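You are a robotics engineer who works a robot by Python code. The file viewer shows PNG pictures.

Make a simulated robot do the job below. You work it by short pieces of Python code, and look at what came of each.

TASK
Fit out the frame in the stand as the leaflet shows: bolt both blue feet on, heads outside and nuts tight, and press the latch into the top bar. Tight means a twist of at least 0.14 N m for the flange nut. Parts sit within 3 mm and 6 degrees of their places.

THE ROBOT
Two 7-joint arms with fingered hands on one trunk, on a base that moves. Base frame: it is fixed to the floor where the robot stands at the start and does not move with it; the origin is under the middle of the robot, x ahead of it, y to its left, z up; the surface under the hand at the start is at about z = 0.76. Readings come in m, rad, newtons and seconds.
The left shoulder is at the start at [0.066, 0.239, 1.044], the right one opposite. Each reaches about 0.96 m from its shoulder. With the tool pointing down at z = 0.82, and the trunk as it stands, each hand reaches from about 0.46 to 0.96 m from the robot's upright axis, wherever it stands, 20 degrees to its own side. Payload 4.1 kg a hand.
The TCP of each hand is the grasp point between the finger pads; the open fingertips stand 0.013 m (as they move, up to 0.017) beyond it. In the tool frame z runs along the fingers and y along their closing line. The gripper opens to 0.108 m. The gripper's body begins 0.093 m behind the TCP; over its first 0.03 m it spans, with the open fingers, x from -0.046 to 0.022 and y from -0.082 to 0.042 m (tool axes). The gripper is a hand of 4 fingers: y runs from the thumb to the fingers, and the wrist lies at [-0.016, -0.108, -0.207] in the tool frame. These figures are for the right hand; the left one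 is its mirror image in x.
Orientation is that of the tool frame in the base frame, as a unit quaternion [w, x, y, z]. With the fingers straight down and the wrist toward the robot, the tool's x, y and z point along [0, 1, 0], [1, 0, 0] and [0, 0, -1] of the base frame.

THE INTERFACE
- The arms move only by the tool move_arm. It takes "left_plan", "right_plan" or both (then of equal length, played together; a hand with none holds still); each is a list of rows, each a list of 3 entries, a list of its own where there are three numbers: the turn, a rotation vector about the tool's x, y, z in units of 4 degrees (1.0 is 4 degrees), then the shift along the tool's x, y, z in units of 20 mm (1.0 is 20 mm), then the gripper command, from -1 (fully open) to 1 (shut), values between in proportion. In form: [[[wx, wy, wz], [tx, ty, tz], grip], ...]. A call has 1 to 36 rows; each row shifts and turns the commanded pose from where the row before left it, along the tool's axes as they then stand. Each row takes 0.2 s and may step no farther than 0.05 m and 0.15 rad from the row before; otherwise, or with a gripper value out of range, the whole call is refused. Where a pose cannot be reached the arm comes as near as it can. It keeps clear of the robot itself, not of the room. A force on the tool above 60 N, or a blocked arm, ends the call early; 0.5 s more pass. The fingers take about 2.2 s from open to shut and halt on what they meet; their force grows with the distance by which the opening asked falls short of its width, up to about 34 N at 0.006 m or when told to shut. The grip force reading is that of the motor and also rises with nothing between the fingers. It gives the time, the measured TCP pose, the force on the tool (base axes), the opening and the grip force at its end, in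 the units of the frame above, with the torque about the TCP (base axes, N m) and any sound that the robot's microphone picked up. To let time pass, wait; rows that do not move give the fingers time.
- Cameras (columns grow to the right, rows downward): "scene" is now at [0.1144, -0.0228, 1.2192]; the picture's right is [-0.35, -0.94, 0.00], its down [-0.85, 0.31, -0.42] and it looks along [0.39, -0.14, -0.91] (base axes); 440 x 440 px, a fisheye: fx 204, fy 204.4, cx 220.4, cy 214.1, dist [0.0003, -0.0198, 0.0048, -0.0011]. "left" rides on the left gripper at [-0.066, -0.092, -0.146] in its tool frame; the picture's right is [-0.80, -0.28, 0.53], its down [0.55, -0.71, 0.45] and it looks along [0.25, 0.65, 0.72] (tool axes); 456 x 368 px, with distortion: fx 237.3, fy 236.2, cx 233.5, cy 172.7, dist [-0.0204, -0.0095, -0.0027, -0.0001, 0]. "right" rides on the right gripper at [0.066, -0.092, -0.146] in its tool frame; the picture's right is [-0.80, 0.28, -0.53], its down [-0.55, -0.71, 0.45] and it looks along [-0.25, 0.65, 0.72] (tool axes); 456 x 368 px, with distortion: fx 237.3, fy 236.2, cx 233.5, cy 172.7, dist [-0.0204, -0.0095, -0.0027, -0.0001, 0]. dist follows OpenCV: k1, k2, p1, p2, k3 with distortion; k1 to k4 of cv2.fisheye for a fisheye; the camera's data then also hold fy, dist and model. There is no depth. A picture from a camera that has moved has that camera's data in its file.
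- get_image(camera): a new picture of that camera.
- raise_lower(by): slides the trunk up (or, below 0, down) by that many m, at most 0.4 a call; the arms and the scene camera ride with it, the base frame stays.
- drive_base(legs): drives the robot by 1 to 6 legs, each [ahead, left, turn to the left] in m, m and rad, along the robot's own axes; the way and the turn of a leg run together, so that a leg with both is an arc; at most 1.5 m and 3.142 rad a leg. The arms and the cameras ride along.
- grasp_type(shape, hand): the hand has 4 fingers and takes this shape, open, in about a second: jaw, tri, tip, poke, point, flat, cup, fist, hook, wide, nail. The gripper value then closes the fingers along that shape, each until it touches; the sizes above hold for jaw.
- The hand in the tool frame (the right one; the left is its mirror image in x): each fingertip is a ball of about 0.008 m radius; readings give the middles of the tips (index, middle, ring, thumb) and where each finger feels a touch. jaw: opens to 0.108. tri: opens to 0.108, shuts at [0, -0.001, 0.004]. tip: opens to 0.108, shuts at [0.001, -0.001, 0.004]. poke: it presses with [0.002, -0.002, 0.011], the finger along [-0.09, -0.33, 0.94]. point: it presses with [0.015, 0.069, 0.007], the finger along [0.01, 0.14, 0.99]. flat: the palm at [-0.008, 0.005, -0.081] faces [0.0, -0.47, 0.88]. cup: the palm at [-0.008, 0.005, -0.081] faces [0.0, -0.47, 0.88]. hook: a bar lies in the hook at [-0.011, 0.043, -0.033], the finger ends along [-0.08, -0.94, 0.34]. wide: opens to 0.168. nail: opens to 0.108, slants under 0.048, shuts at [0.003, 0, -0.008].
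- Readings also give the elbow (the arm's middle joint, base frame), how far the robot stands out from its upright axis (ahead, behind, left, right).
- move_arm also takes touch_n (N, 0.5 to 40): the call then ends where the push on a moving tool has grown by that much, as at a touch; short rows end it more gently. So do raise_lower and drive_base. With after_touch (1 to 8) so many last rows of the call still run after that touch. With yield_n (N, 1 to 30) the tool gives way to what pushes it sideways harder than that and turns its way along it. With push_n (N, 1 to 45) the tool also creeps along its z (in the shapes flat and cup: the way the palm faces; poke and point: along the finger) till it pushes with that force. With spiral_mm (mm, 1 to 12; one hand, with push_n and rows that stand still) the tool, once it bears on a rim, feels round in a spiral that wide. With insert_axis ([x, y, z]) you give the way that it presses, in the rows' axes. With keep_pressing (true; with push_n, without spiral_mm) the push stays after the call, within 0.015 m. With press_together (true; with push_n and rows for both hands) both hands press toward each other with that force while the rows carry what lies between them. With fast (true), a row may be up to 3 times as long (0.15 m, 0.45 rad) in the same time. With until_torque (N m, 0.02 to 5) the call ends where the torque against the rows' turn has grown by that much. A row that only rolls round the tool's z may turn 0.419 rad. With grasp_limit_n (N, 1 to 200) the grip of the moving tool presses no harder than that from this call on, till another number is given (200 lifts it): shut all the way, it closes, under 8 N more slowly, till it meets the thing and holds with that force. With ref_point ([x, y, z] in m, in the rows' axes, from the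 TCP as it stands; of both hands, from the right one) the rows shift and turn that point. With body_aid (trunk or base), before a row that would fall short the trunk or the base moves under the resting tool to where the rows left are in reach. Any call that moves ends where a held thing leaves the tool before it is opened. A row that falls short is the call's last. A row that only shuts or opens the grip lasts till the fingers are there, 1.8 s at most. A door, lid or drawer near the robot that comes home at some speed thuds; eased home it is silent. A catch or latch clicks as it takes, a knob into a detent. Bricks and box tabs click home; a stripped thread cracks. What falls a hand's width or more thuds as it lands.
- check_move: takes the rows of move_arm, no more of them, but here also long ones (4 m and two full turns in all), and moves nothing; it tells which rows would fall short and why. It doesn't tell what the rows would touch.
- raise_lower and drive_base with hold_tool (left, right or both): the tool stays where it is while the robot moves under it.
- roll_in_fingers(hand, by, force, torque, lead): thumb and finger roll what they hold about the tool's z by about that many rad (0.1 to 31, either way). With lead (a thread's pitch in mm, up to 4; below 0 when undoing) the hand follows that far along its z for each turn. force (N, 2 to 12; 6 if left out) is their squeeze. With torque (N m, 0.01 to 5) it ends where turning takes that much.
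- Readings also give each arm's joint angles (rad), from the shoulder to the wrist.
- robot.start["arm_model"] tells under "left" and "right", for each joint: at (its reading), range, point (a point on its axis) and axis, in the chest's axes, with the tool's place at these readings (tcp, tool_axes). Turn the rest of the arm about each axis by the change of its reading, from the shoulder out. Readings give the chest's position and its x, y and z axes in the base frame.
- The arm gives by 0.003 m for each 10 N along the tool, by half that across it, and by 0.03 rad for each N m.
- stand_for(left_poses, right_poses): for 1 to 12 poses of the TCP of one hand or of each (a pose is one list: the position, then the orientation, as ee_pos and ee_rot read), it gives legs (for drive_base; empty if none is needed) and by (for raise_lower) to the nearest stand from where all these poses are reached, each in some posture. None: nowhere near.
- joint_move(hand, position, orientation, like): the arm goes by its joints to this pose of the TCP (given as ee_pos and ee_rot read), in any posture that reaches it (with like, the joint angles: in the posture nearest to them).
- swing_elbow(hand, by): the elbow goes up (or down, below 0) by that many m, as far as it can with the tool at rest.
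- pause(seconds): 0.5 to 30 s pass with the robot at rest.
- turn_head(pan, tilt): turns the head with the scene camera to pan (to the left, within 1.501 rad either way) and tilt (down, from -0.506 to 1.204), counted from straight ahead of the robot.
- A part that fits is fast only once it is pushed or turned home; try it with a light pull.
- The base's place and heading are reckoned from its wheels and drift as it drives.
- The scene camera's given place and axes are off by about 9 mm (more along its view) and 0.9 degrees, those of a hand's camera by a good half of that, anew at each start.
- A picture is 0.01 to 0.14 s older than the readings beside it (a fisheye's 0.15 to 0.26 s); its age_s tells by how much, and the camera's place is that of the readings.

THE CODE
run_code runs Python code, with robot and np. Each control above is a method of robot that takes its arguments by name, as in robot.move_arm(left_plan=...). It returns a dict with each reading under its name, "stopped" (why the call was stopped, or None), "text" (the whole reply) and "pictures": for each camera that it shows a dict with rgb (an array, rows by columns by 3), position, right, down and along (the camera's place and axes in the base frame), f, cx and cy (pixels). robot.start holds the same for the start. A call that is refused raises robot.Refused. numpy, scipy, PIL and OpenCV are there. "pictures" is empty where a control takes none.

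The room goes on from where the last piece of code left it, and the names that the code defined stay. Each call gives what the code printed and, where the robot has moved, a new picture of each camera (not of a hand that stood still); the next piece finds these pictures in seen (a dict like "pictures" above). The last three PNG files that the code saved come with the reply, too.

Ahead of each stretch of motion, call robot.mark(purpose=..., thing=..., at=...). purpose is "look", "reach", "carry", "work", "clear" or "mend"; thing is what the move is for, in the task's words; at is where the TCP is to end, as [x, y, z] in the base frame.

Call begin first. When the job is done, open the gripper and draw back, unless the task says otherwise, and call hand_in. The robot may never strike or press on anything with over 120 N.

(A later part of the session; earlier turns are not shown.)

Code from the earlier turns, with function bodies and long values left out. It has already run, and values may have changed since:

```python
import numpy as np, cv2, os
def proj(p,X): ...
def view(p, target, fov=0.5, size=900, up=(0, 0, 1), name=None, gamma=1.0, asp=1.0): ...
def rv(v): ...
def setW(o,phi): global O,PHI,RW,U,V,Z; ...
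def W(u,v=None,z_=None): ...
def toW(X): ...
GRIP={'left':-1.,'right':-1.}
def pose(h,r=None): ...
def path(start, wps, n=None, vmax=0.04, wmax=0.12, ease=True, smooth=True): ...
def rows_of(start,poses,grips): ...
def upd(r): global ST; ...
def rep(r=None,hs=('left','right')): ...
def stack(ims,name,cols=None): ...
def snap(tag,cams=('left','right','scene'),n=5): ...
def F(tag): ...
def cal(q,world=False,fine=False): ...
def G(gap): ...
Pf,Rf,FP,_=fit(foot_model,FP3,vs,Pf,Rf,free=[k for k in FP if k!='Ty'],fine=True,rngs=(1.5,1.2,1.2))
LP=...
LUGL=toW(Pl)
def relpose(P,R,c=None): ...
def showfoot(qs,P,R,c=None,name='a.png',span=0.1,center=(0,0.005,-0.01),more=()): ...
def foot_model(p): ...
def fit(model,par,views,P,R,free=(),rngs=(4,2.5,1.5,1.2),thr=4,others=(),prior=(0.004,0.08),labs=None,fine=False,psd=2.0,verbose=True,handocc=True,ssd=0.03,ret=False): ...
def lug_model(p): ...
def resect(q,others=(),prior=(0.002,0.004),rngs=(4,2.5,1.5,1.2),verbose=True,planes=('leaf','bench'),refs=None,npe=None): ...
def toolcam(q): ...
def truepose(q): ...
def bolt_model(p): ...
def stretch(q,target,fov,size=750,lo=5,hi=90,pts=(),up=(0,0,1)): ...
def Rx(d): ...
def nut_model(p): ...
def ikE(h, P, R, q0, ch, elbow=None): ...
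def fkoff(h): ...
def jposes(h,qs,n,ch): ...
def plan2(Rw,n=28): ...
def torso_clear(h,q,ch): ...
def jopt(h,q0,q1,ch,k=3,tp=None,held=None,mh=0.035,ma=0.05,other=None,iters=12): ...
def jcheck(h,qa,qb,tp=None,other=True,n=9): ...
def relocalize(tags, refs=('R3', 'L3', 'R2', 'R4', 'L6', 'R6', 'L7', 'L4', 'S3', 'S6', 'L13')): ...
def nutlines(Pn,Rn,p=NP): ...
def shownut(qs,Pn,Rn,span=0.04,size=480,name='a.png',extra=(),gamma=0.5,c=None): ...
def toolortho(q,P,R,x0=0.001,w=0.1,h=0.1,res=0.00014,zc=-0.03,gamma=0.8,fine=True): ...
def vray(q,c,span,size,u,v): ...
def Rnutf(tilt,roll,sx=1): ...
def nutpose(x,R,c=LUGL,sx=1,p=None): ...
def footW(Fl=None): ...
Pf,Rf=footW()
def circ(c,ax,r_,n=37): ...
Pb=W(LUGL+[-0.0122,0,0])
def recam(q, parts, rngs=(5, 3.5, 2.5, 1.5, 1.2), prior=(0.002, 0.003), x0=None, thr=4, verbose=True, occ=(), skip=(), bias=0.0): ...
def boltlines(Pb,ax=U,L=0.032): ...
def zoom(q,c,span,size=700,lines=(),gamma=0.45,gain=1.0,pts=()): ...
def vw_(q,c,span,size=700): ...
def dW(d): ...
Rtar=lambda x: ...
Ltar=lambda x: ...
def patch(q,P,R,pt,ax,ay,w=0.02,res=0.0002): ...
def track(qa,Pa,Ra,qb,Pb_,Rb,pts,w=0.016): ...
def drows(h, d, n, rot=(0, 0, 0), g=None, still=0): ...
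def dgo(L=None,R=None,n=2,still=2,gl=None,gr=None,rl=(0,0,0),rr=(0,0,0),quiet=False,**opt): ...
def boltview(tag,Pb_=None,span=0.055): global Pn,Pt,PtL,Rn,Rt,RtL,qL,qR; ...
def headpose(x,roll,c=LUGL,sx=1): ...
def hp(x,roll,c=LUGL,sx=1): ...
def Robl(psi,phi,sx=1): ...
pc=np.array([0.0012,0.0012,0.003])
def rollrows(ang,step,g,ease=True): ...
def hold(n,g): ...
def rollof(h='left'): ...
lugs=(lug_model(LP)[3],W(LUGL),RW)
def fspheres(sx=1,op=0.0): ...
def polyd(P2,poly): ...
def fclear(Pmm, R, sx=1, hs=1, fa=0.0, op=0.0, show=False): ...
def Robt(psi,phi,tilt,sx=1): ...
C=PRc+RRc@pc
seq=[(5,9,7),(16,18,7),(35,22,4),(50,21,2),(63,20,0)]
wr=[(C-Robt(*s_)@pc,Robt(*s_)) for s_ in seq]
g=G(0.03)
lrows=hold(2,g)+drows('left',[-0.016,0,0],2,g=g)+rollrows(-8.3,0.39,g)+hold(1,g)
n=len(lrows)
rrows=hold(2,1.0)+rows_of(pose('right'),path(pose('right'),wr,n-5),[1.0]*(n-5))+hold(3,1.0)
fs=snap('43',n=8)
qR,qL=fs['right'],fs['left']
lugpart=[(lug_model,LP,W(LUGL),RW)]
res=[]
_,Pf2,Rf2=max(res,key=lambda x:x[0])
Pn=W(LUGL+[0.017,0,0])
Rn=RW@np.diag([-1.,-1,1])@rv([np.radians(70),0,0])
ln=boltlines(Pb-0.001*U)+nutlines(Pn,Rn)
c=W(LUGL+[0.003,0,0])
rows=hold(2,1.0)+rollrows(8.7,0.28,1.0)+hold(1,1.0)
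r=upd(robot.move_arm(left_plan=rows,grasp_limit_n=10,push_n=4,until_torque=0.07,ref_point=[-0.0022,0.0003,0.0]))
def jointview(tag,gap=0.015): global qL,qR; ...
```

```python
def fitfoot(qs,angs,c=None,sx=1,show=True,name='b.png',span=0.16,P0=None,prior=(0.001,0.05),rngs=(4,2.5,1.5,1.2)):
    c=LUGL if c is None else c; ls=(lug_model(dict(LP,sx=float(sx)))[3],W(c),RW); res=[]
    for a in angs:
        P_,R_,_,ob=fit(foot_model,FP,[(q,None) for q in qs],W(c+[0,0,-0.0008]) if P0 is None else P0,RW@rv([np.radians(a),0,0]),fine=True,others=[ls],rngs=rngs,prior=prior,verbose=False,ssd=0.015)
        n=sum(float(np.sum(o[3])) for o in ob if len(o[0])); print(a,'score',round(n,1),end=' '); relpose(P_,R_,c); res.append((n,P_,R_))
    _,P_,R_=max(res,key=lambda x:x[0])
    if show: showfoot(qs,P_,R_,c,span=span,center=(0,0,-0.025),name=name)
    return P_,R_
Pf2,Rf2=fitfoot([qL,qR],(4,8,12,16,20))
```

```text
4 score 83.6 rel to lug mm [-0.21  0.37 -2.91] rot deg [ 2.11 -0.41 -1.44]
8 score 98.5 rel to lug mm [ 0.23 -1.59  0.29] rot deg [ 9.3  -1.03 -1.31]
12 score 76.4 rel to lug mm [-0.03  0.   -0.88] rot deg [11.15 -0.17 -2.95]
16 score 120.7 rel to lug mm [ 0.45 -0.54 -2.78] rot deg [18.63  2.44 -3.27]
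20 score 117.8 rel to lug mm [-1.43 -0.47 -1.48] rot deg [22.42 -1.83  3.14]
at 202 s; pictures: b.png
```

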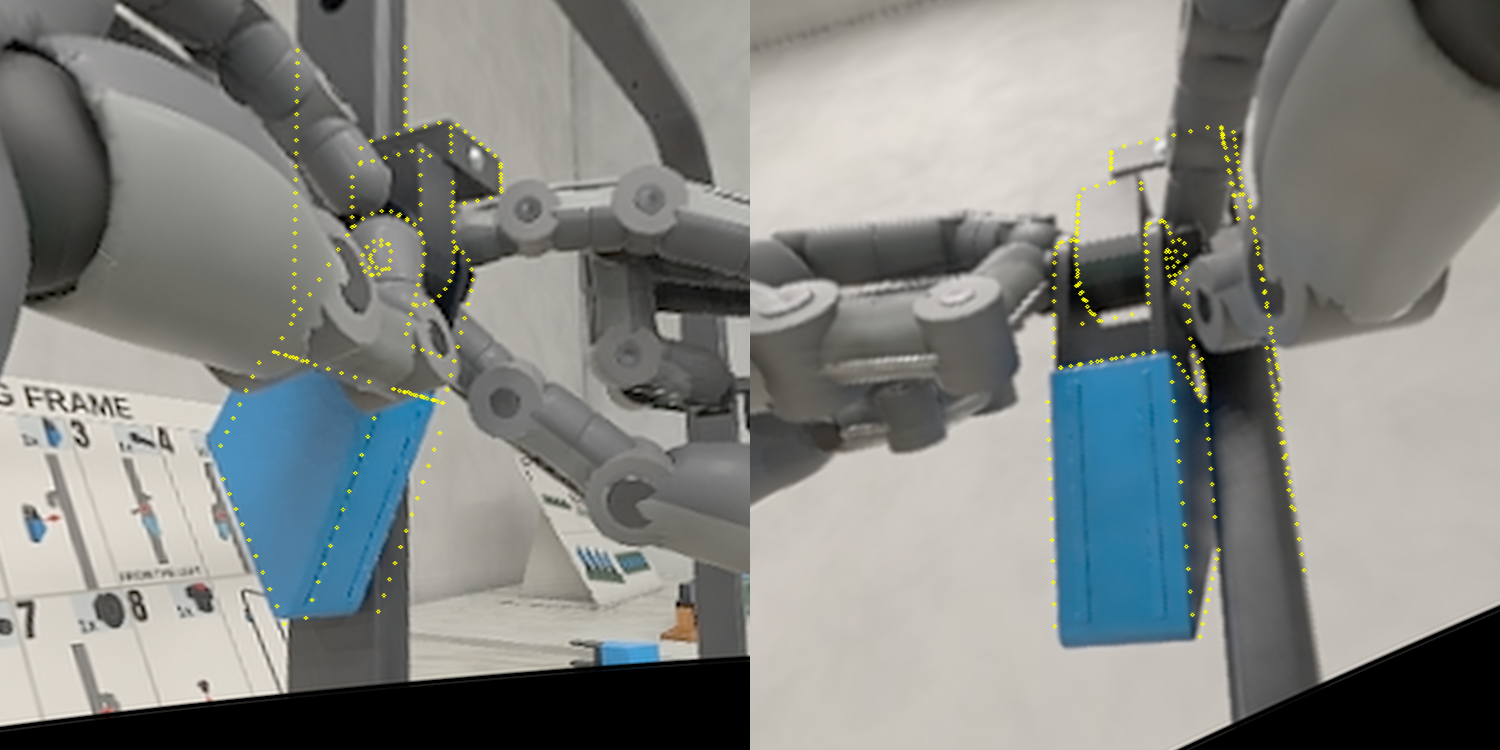

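```python
g=G(0.024)
rows=hold(2,g)+drows('left',[-0.006,0,0],1,g=g)+rollrows(-6.75,0.39,g)+hold(2,g)
r=upd(robot.move_arm(left_plan=rows,ref_point=[-0.0022,0.0003,0.0])); GRIP['left']=g; rep(r); print(rollof(),r['right_fingertips'])
jointview('45',0.0122); print('left true',((toW(truepose(qL)[0])-LUGL)*1000).round(2))
Pf2,Rf2=fitfoot([qL,qR],(-7,-2,4,10,16,20))
```

```text
t 208.3 stopped: None
  left W [-0.0381 -0.0174  0.9943] z [ 1.    -0.01   0.003] y [0.006 0.797 0.603] F [ 1.  -0.8  0.1] T [-0.04 -0.01  0.  ] gap 0.0236 gf 0.2 q [0.353, 0.344, -0.695, 1.737, -0.333, 0.29, 1.922]
  right W [ 0.0006 -0.0241  0.9913] z [-0.458  0.835  0.304] y [-0.003 -0.343  0.939] F [ 0.2  1.3 -0.3] T [-0.02  0.    0.  ] gap 0.0118 gf 2.9 q [-0.005, 0.127, -0.377, 1.798, -0.089, 0.794, 0.079]
  * left_mean force [-0.07, 0.26, -0.01]
  * right_mean force [-0.17, -0.24, -0.01]
  * right_touch [[0.0005, 0.0085, 0.0041], None, None, [0.0017, -0.0044, 0.0029]]
  * left joints allow a turn about the tool's z of [6.283, -3.491]
0.647775527575176 [[0.0017, 0.0136, 0.0035], [-0.0095, -0.0039, -0.0576], [-0.0277, -0.006, -0.066], [0.0007, -0.0114, 0.0028]]
L45 pts 57 edges 78 rms 0.14 0.23 TCP err W mm [ 0.5 -0.9  0.6] rot mrad [-3.   0.7  0.9]
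n 80 rms 0.26 TCP err W mm [ 0.1 -1.3  1.4] rot mrad [-0.6  3.2 -7.9]
left true [-15.86   4.3   -0.02]
-7 score 139.5 rel to lug mm [-0.15  1.13 -2.08] rot deg [-6.03  0.97 -0.41]
-2 score 140.4 rel to lug mm [-0.09  0.98 -2.13] rot deg [-5.91  1.02 -0.42]
4 score 107.1 rel to lug mm [-1.32 -1.75 -0.61] rot deg [ 6.02 -2.65  0.83]
10 score 102.9 rel to lug mm [-0.01  0.98 -2.37] rot deg [ 7.87 -0.25 -1.13]
16 score 109.8 rel to lug mm [-1.44 -1.92 -1.6 ] rot deg [17.45 -2.54  2.89]
20 score 102.5 rel to lug mm [-1.32 -1.83 -2.04] rot deg [19.18 -2.48  3.29]
at 208 s; pictures: scene, left, a.png, b.png
```

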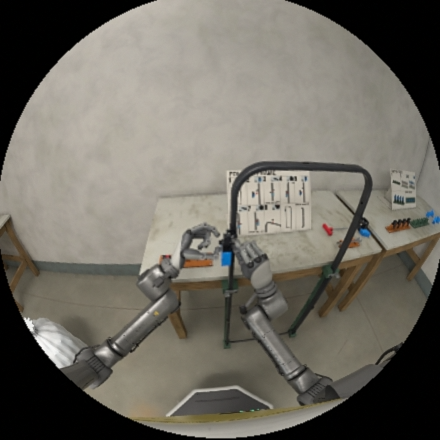

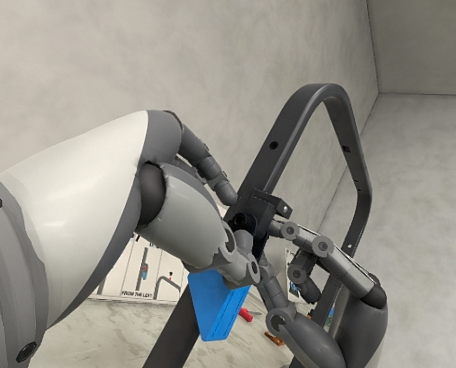

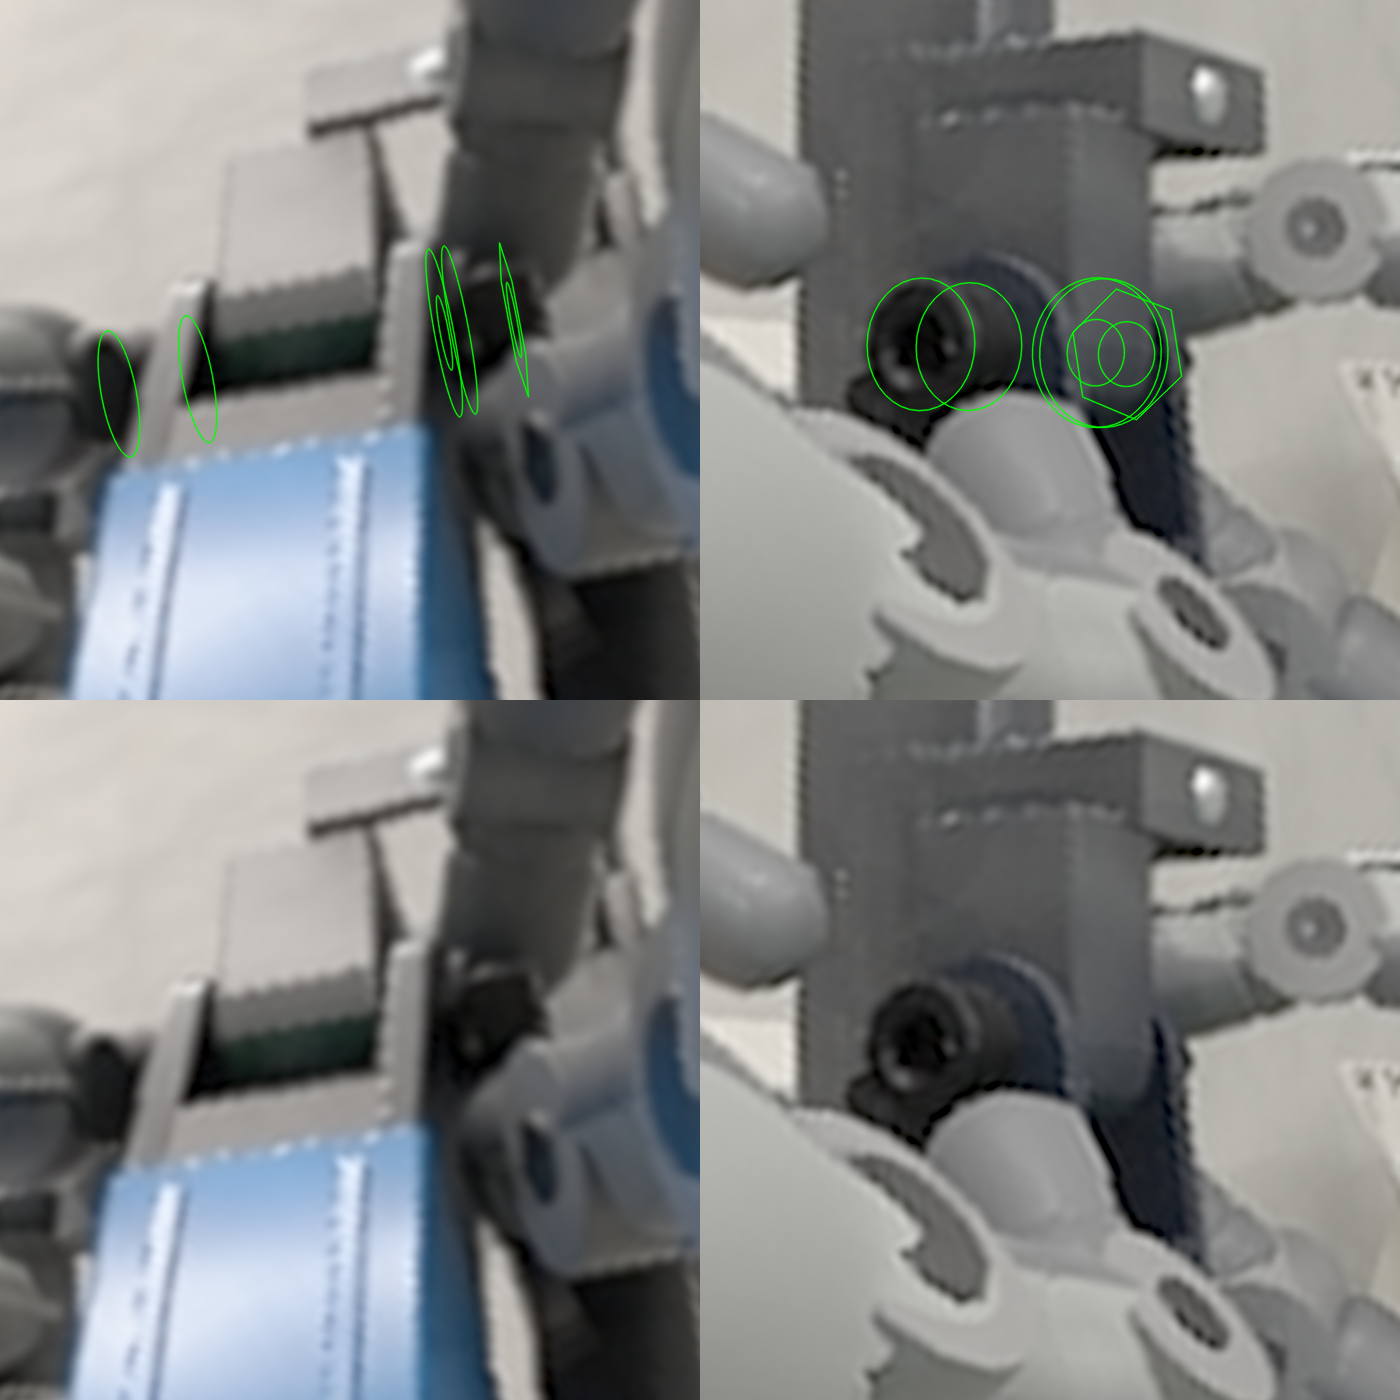

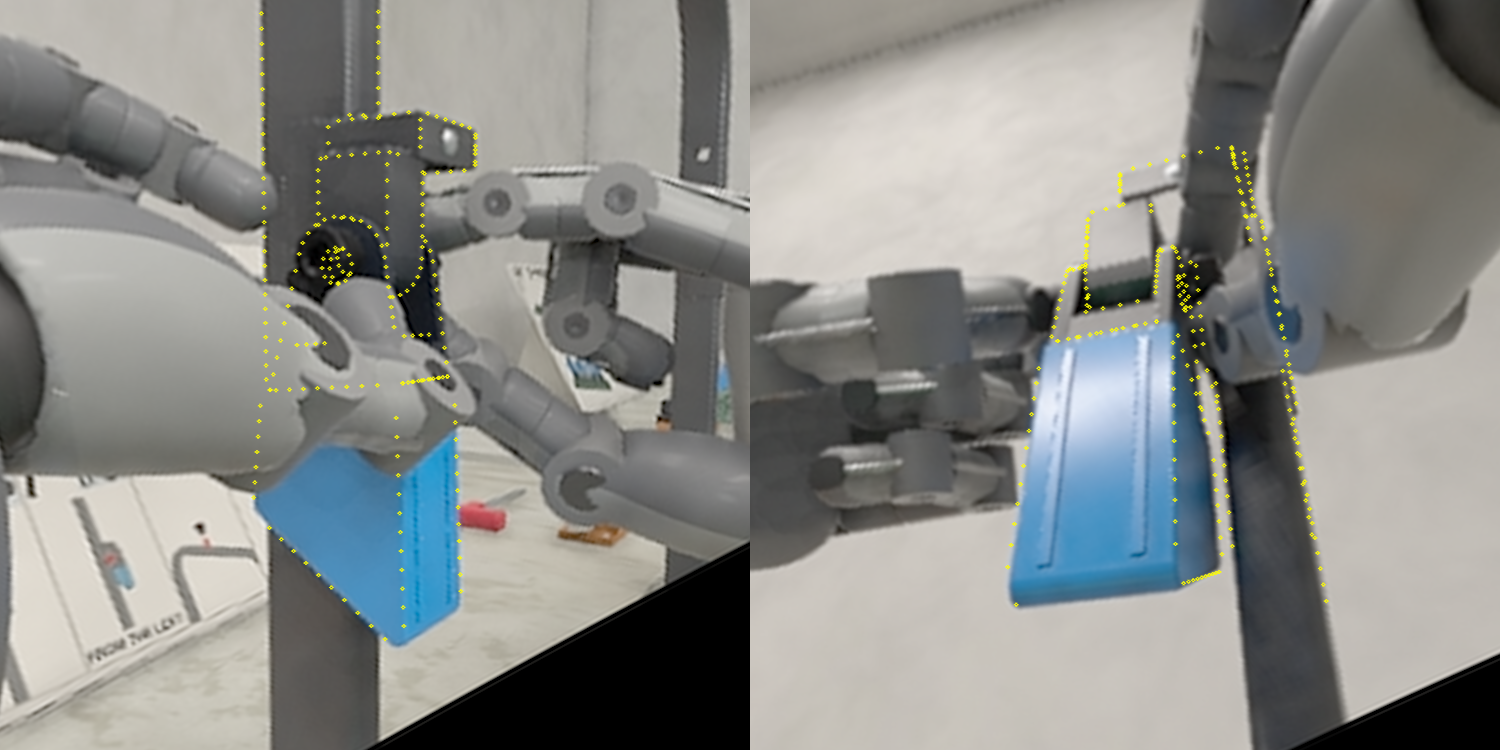

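```python
q45=snap('45b',('right',),n=20)['right']; q45['e']=qR['e'].copy()
def zs(q,c,span,size=490,lo=5,hi=110,lines=(),ticks=None,up=(0,0,1)):
    vw=view(cal(q,fine=True),c,span/np.linalg.norm(c-q['position']),size,up=up); g=vw['rgb']
    im=np.ascontiguousarray((255*np.clip((g-lo)/(hi-lo),0,1)**0.8).astype(np.uint8))
    for ln in lines: cv2.polylines(im,[np.round(proj(vw,ln)*16).astype(np.int32)],False,(0,255,0),1,cv2.LINE_AA,4)
    for X,t in ticks or []:
        u,v=proj(vw,X); cv2.circle(im,(int(u),int(v)),2,(255,0,0),-1); cv2.putText(im,t,(int(u)-8,int(v)-8),0,0.4,(255,255,0),1)
    return im
c=W(LUGL+[0.016,0,0]); tk=[(W(LUGL+[x/1000,0,0]),str(x)) for x in (12,14,16,18,20,22)]
qs=[F('R43'),F('R44'),q45]
up=tuple(V*-0.76+Z*0.65)
stack([zs(q,c,0.03,ticks=tk,up=up) for q in qs]+[zs(q,c,0.03,up=up,hi=70) for q in qs],'a.png',3)
```

```text
at 208 s; pictures: a.png
```

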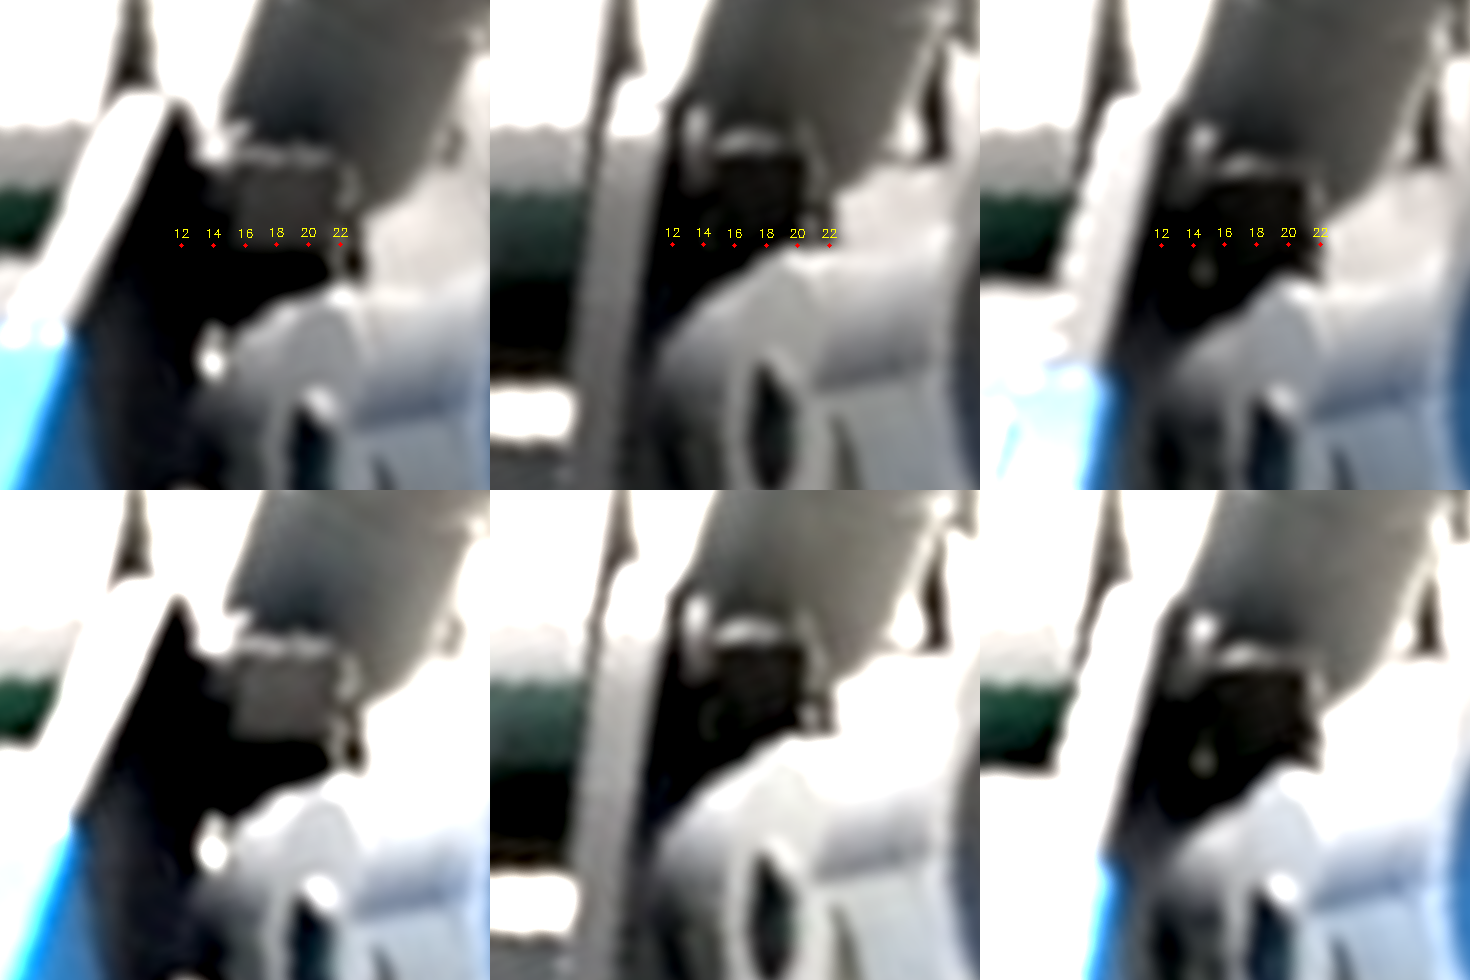

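```python
r=upd(robot.move_arm(left_plan=drows('left',[0.0025,-0.003,-0.0011],2,g=G(0.02))+hold(3,1.0),right_plan=hold(5,1.0),grasp_limit_n=18)); GRIP['left']=1.0; rep(r); print(r['left_fingertips'],r['right_fingertips'])
a0=rollof()
r=upd(robot.move_arm(left_plan=rollrows(3.0,0.12,1.0)+hold(2,1.0),until_torque=0.08,ref_point=[-0.0022,0.0003,0.0])); rep(r); print(r['left_fingertips'],r['right_fingertips'],a0,rollof())
jointview('46',0.0134)
Pf2,Rf2=fitfoot([qL,qR],(-7,-2,4,10,16,20))
```

```text
t 210.9 stopped: None
  left W [-0.0363 -0.0218  0.9938] z [ 1.    -0.009  0.   ] y [0.007 0.797 0.604] F [-1.7 -0.1  0. ] T [ 0.01  0.03 -0.01] gap 0.006 gf 17.4 q [0.347, 0.342, -0.698, 1.74, -0.337, 0.288, 1.916]
  right W [ 0.0008 -0.0243  0.9913] z [-0.457  0.836  0.305] y [-0.001 -0.343  0.939] F [ 0.2 -0.7  0.5] T [-0.03  0.02  0.02] gap 0.0088 gf 15.4 q [-0.005, 0.127, -0.377, 1.798, -0.089, 0.794, 0.079]
  * left_mean force [-1.0, -0.42, 0.09]
  * left_touch [[-0.0017, 0.0069, -0.004], None, None, [-0.0018, -0.0043, -0.0034]]
  * right_mean force [0.85, 0.0, 0.35]
  * right_touch [[0.0007, 0.0088, 0.0043], None, None, [0.0002, -0.0032, 0.0032]]
  * left joints allow a turn about the tool's z of [6.283, -3.491]
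  * right joints allow a turn about the tool's z of [0.698, -2.094]
[[-0.0026, 0.0113, -0.008], [0.009, -0.0041, -0.0616], [0.0269, -0.0057, -0.0691], [-0.0021, -0.0107, -0.0083]] [[0.0013, 0.0107, 0.0034], [-0.0094, -0.0018, -0.0641], [-0.0273, -0.0043, -0.07], [0.0016, -0.01, 0.0023]]
t 217.0 stopped: None
  left W [-0.0359 -0.0223  0.9983] z [ 1.    -0.007 -0.002] y [-0.007 -0.871 -0.491] F [-1.6  2.9  0.8] T [-0.   -0.03  0.02] gap 0.0066 gf 17.8 q [0.85, 0.38, -0.574, 1.25, -1.103, 1.613, -0.222]
  right W [ 0.0009 -0.0244  0.9915] z [-0.457  0.836  0.303] y [-0.002 -0.342  0.94 ] F [ 1.1 -1.   2.3] T [ 0.05  0.01 -0.04] gap 0.0088 gf 18.2 q [-0.007, 0.127, -0.377, 1.801, -0.089, 0.796, 0.079]
  * left_mean force [-1.62, 2.49, 1.3]
  * left_touch [[-0.0028, 0.0068, -0.0042], None, None, [-0.0026, -0.0054, -0.0031]]
  * right_mean force [1.42, -1.26, 1.95]
  * right_touch [[0.001, 0.0089, 0.005], None, None, [0.0006, -0.005, 0.0018]]
  * left joints allow a turn about the tool's z of [5.061, -6.283]
[[-0.0026, 0.0113, -0.008], [0.0099, -0.0026, -0.0632], [0.0269, -0.0054, -0.0707], [-0.0021, -0.0107, -0.0083]] [[0.0013, 0.0107, 0.0034], [-0.0094, -0.0018, -0.0641], [-0.0273, -0.0043, -0.07], [0.0005, -0.0099, 0.0017]] 0.6479799105935886 -2.6281057563043126
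L46 pts 0 edges 78 rms None 0.17 TCP err W mm [-4.7  0.7 -2.2] rot mrad [-4.7  1.5 -2.6]
n 80 rms 0.27 TCP err W mm [ 0.3 -0.7  0.5] rot mrad [ 1.8  3.4 -4.3]
-7 score 154.0 rel to lug mm [ 0.13  0.35 -2.25] rot deg [-6.46  1.66  1.24]
-2 score 145.5 rel to lug mm [ 1.18  0.09 -2.94] rot deg [-5.15  1.96 -3.99]
4 score 106.0 rel to lug mm [-1.74  0.3  -1.85] rot deg [ 0.48 -3.09  1.37]
10 score 95.9 rel to lug mm [-1.63  1.42 -1.05] rot deg [ 9.39 -3.13  3.67]
16 score 83.3 rel to lug mm [-0.86  0.84  0.19] rot deg [13.49 -2.57 -0.04]
20 score 85.5 rel to lug mm [-0.76 -2.5   0.08] rot deg [20.93 -1.26  1.1 ]
at 217 s; pictures: scene, right, left, a.png, b.png
```

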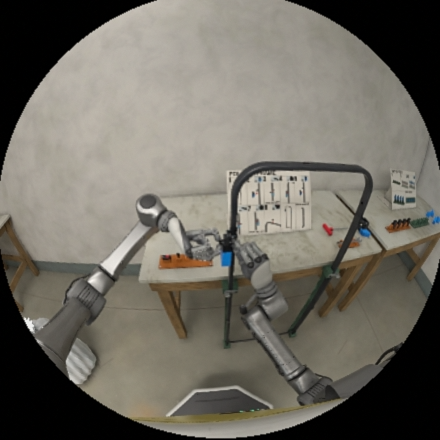

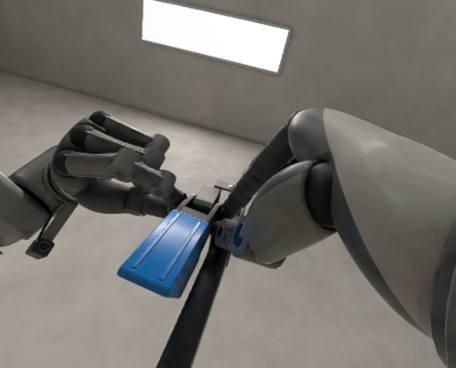

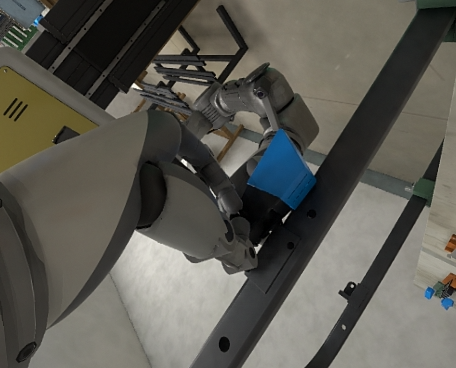

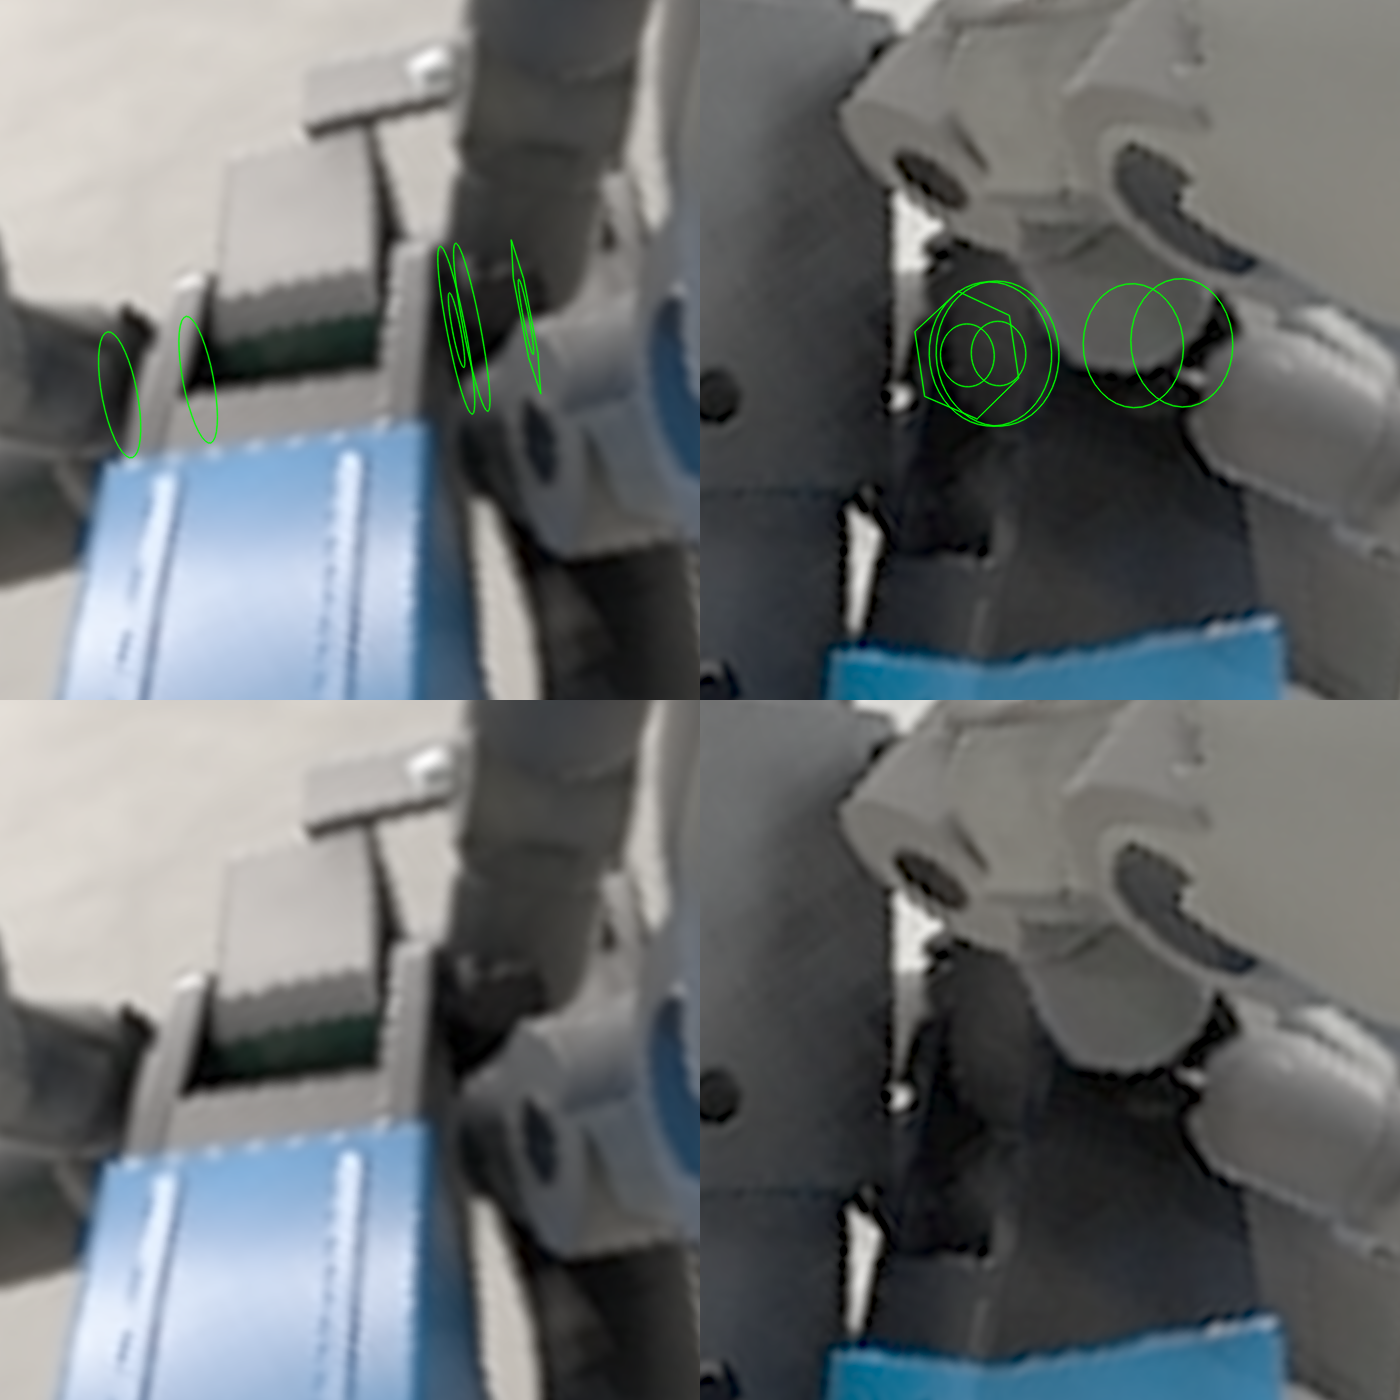

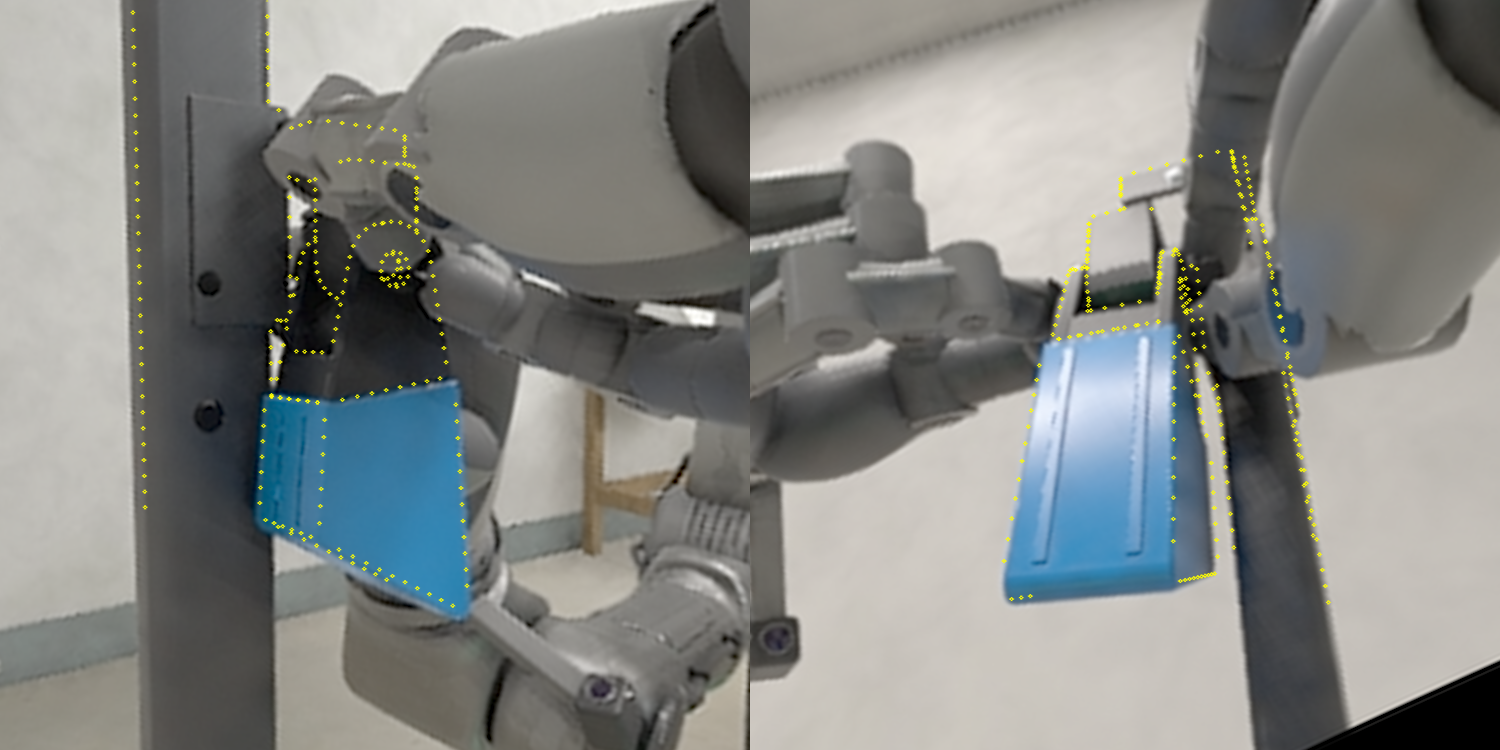

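```python
q46=snap('46b',('right',),n=20)['right']; q46['e']=qR['e'].copy()
def align(q,qref,c,span,up,box):
    # residual shift (px) of the lug between two zooms
    A=zs(qref,c,span,hi=255,lo=0,up=up).mean(2).astype(np.float32); B=zs(q,c,span,hi=255,lo=0,up=up).mean(2).astype(np.float32)
    x0,y0,x1,y1=box; m=cv2.matchTemplate(B[y0-15:y1+15,x0-15:x1+15],A[y0:y1,x0:x1],cv2.TM_CCOEFF_NORMED); j,i=np.unravel_index(m.argmax(),m.shape); return i-15,j-15,round(float(m.max()),2)
c=W(LUGL+[0.016,0,0])
qs=[F('R43'),q45,q46]
stack([zs(q,c,0.03,ticks=tk,up=up,hi=130) for q in qs]+[zs(q,c,0.03,up=up,hi=60,lo=8) for q in qs],'a.png',3)
c=W(LUGL+[-0.012,0,0]); tk2=[(W(LUGL+[x/1000,0,0]),str(-x)) for x in (-22,-20,-18,-16,-14,-12,-8)]
stack([zs(q,c,0.03,ticks=tk2,up=up,hi=200) for q in qs],'b.png',3)
```

```text
at 217 s; pictures: a.png, b.png
```

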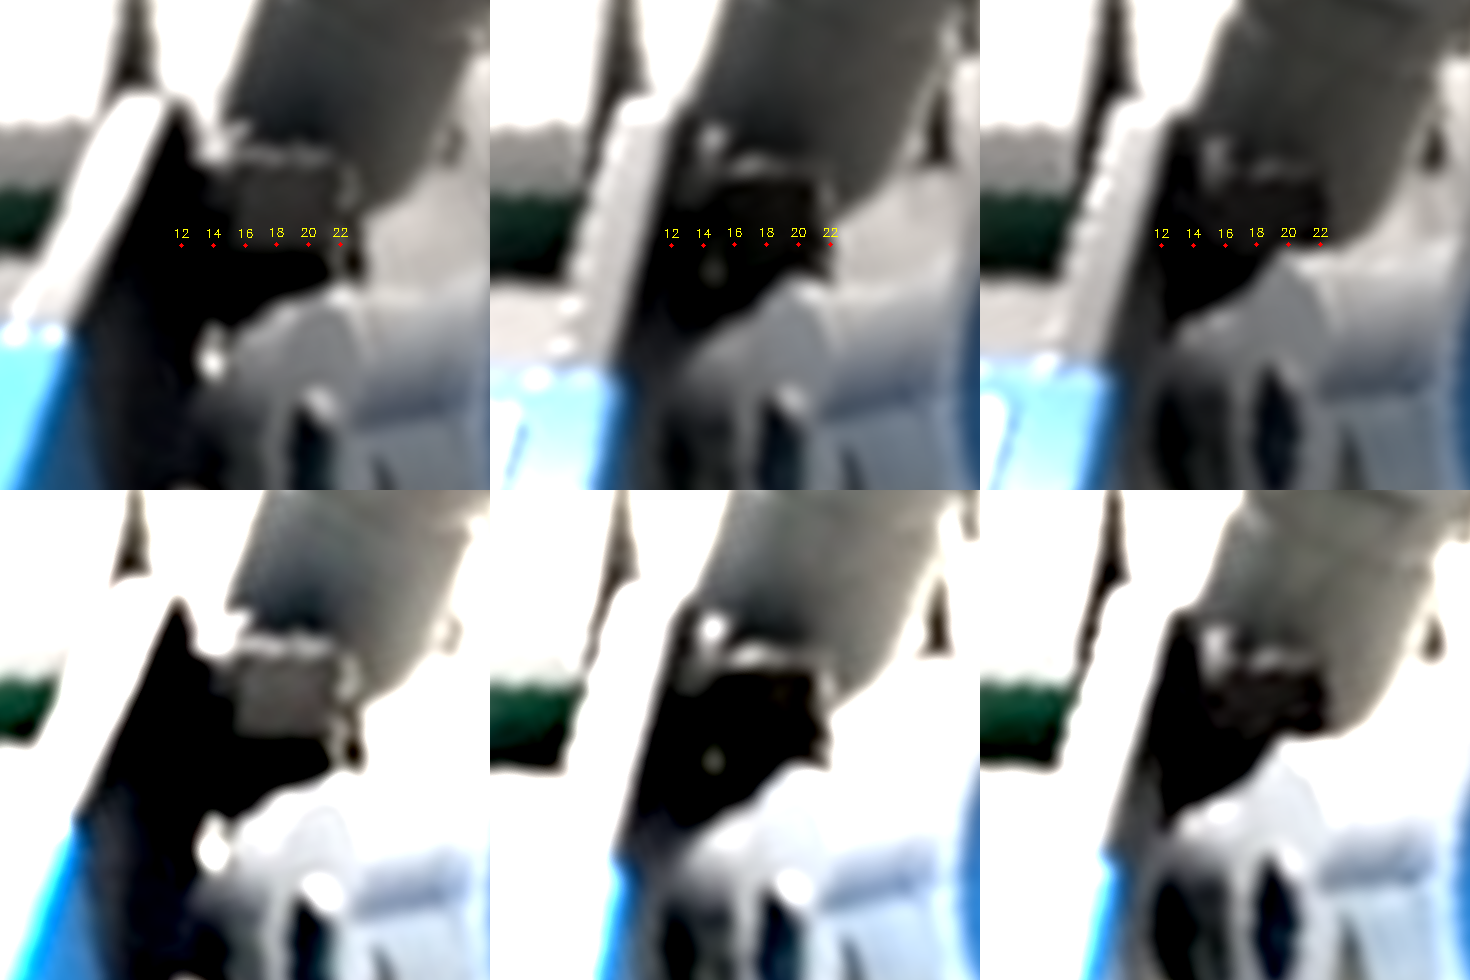

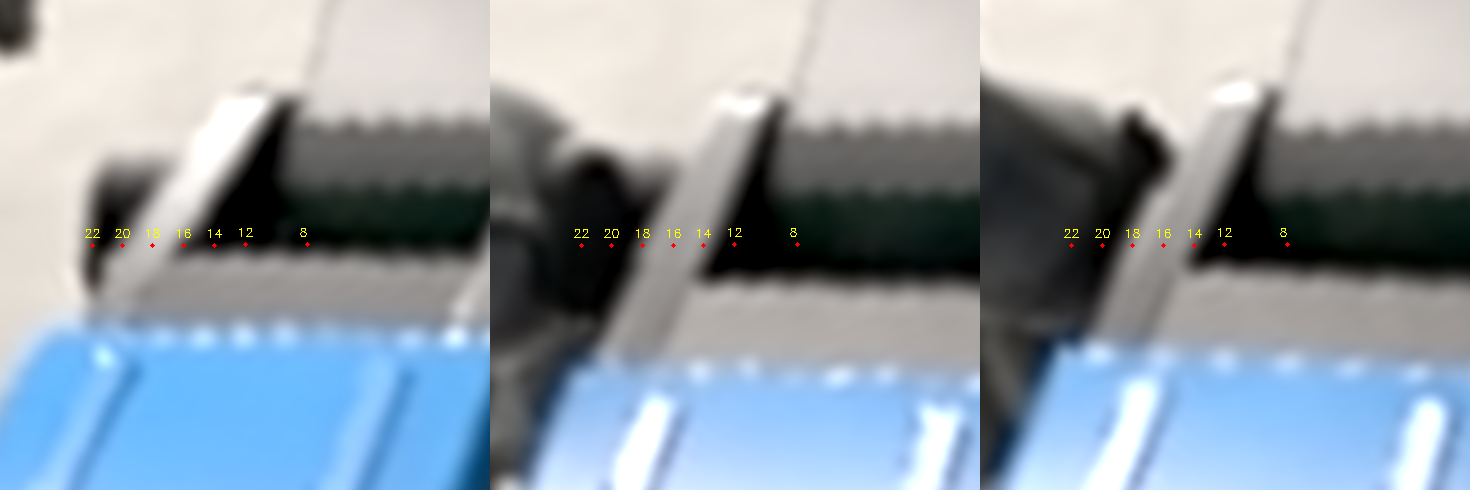

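```python
robot.mark(purpose='work',thing='try the flange nut with a light pull',at=(pose('right')[0]+0.003*U).tolist())
r=dgo(R=[0.0035,0,0],n=5,still=4,touch_n=6); rep(r,['left']); print(r['right_fingertips'])
e0=qR['e']; q47=snap('47',('right',),n=20)['right']; recam(q47,lugpart,rngs=(2.5,1.5,1.2),x0=e0)
c=W(LUGL+[0.016,0,0]); qs=[q46,q47]
stack([zs(q,c,0.03,ticks=tk,up=up,hi=130) for q in qs]+[zs(q47,W(LUGL),0.07,up=up,hi=200)]+[zs(q,c,0.03,up=up,hi=60,lo=8) for q in qs],'a.png',3)
```

```text
t 219.3 stopped: None
  right W [ 0.0024 -0.0249  0.9914] z [-0.457  0.836  0.305] y [-0.001 -0.343  0.939] F [-4.2 -1.4  2.7] T [0.02 0.06 0.05] gap 0.0071 gf 18.5 q [0.003, 0.192, -0.429, 1.827, 0.023, 0.782, -0.014]
  * left_mean force [-0.52, 3.43, 0.71]
  * left_touch [[-0.0031, 0.0071, -0.004], None, None, [-0.0018, -0.006, -0.003]]
  * right_mean force [-2.9, -1.61, 2.45]
  * right_touch [[0.001, 0.0084, 0.0035], None, None, [0.0013, -0.0041, 0.0028]]
  * right joints allow a turn about the tool's z of [0.873, -2.094]
t 219.3 stopped: None
  left W [-0.0359 -0.0223  0.9983] z [ 1.    -0.008  0.001] y [-0.006 -0.871 -0.491] F [0.1 2.3 0.7] T [0.02 0.02 0.02] gap 0.0061 gf 17.5 q [0.852, 0.379, -0.574, 1.251, -1.103, 1.613, -0.22]
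  * left_mean force [-0.52, 3.43, 0.71]
  * left_touch [[-0.0031, 0.0071, -0.004], None, None, [-0.0018, -0.006, -0.003]]
  * right_mean force [-2.9, -1.61, 2.45]
  * right_touch [[0.001, 0.0084, 0.0035], None, None, [0.0013, -0.0041, 0.0028]]
  * right joints allow a turn about the tool's z of [0.873, -2.094]
[[0.0013, 0.0107, 0.0034], [-0.0094, -0.0018, -0.0641], [-0.0273, -0.0043, -0.07], [0.0019, -0.0084, 0.0035]]
n 78 rms 0.24 TCP err W mm [-0.2  0.5  1.6] rot mrad [ 0.3 -0.8 -0.8]
at 219 s; pictures: scene, a.png
```

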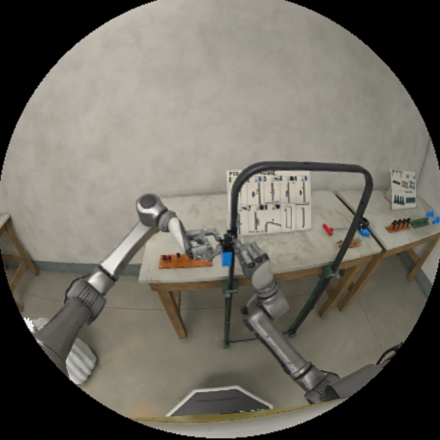

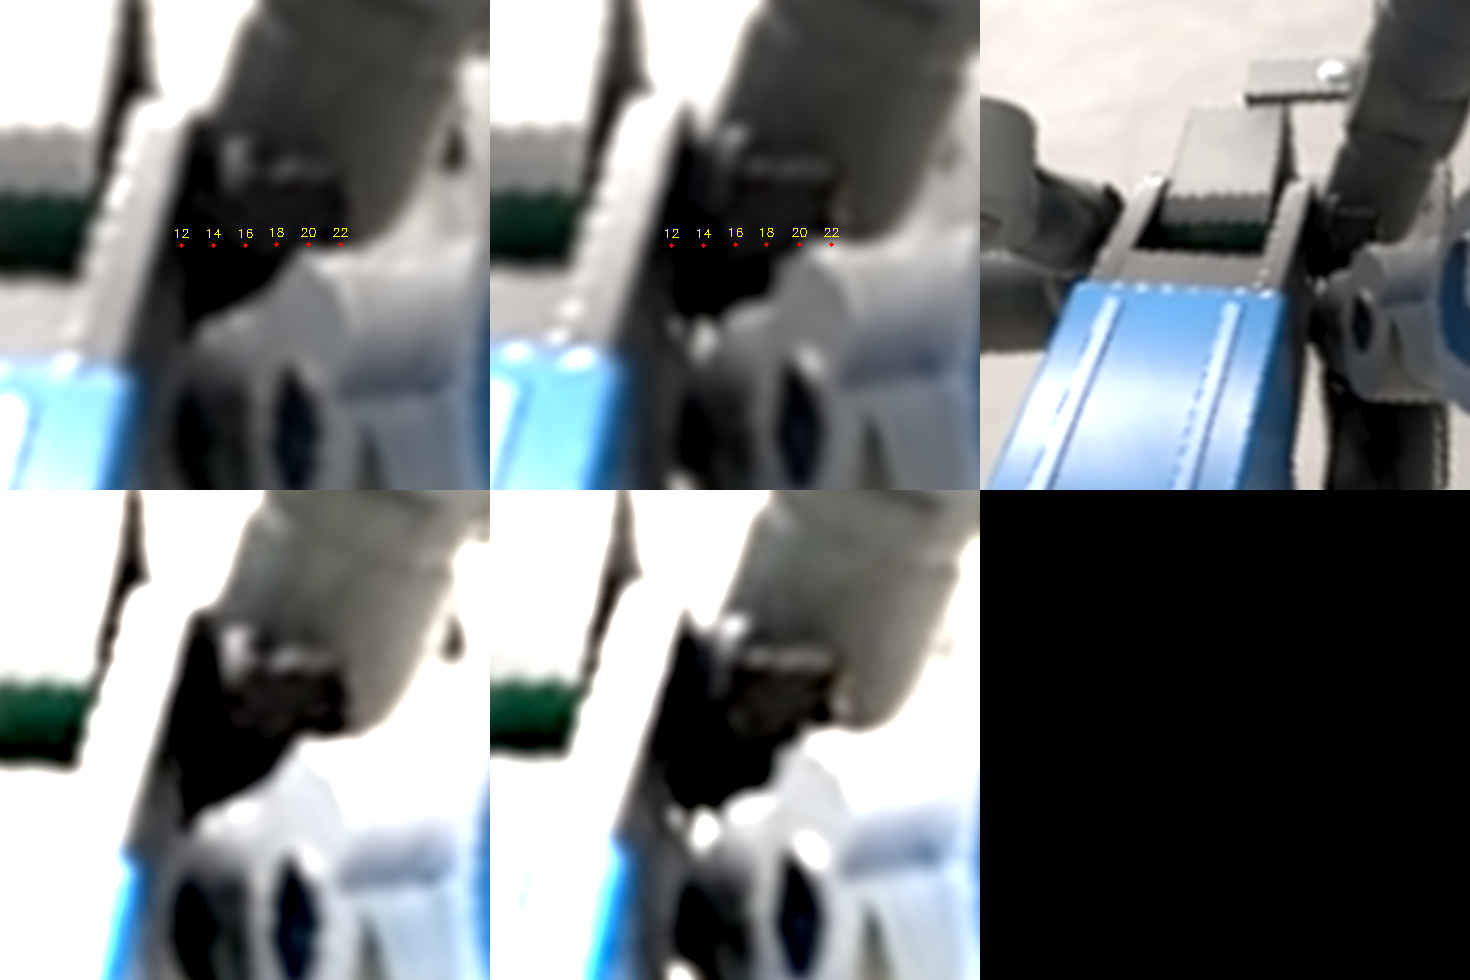

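```python
robot.mark(purpose='work',thing='screw the left bolt into the flange nut',at=pose('left')[0].tolist())
r=upd(robot.move_arm(left_plan=rollrows(3.2,0.2,1.0)+hold(3,1.0),until_torque=0.1,ref_point=[-0.0022,0.0003,0.0])); rep(r); print(r['left_fingertips'],r['right_fingertips'],rollof())
q48=snap('48',('right',),n=20)['right']; q48['e']=q47['e'].copy(); recam(q48,lugpart,rngs=(1.5,1.2),x0=q47['e'])
c=W(LUGL+[0.016,0,0]); qs=[q47,q48]
stack([zs(q,c,0.03,ticks=tk,up=up,hi=130) for q in qs]+[zs(q48,W(LUGL),0.07,up=up,hi=200)]+[zs(q,c,0.03,up=up,hi=60,lo=8) for q in qs],'a.png',3)
```

```text
t 223.8 stopped: None
  left W [-0.036  -0.0206  0.9932] z [ 1.    -0.01   0.001] y [0.007 0.844 0.536] F [-2.5 -0.1 -1.2] T [-0.05 -0.01 -0.01] gap 0.0059 gf 4.6 q [0.661, 0.679, -0.892, 1.724, -2.449, -0.312, -1.787]
  right W [ 0.0022 -0.0227  0.9931] z [-0.457  0.836  0.303] y [-0.002 -0.342  0.94 ] F [-1.9 -0.8  1.7] T [0.02 0.06 0.  ] gap 0.0068 gf 17.2 q [0.005, 0.19, -0.428, 1.824, 0.024, 0.782, -0.014]
  * left_mean force [-1.35, 0.51, -1.02]
  * left_touch [[-0.0026, 0.0083, -0.0039], None, None, [-0.0016, -0.0035, -0.0044]]
  * right_mean force [-2.08, -1.2, 1.3]
  * right_touch [[0.001, 0.0091, 0.0041], None, None, [0.0015, -0.0037, 0.0029]]
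  * left joints allow a turn about the tool's z of [1.92, -6.283]
[[-0.0027, 0.0129, -0.007], [0.0089, -0.003, -0.0554], [0.0264, -0.007, -0.0651], [-0.0022, -0.0096, -0.0091]] [[0.0013, 0.0107, 0.0034], [-0.0094, -0.0018, -0.0641], [-0.0273, -0.0043, -0.07], [0.0019, -0.0084, 0.0035]] 0.5662476830466439
n 52 rms 0.3 TCP err W mm [ 0.3 -1.3  1.6] rot mrad [3.8 1.9 3.1]
at 224 s; pictures: scene, left, a.png
```

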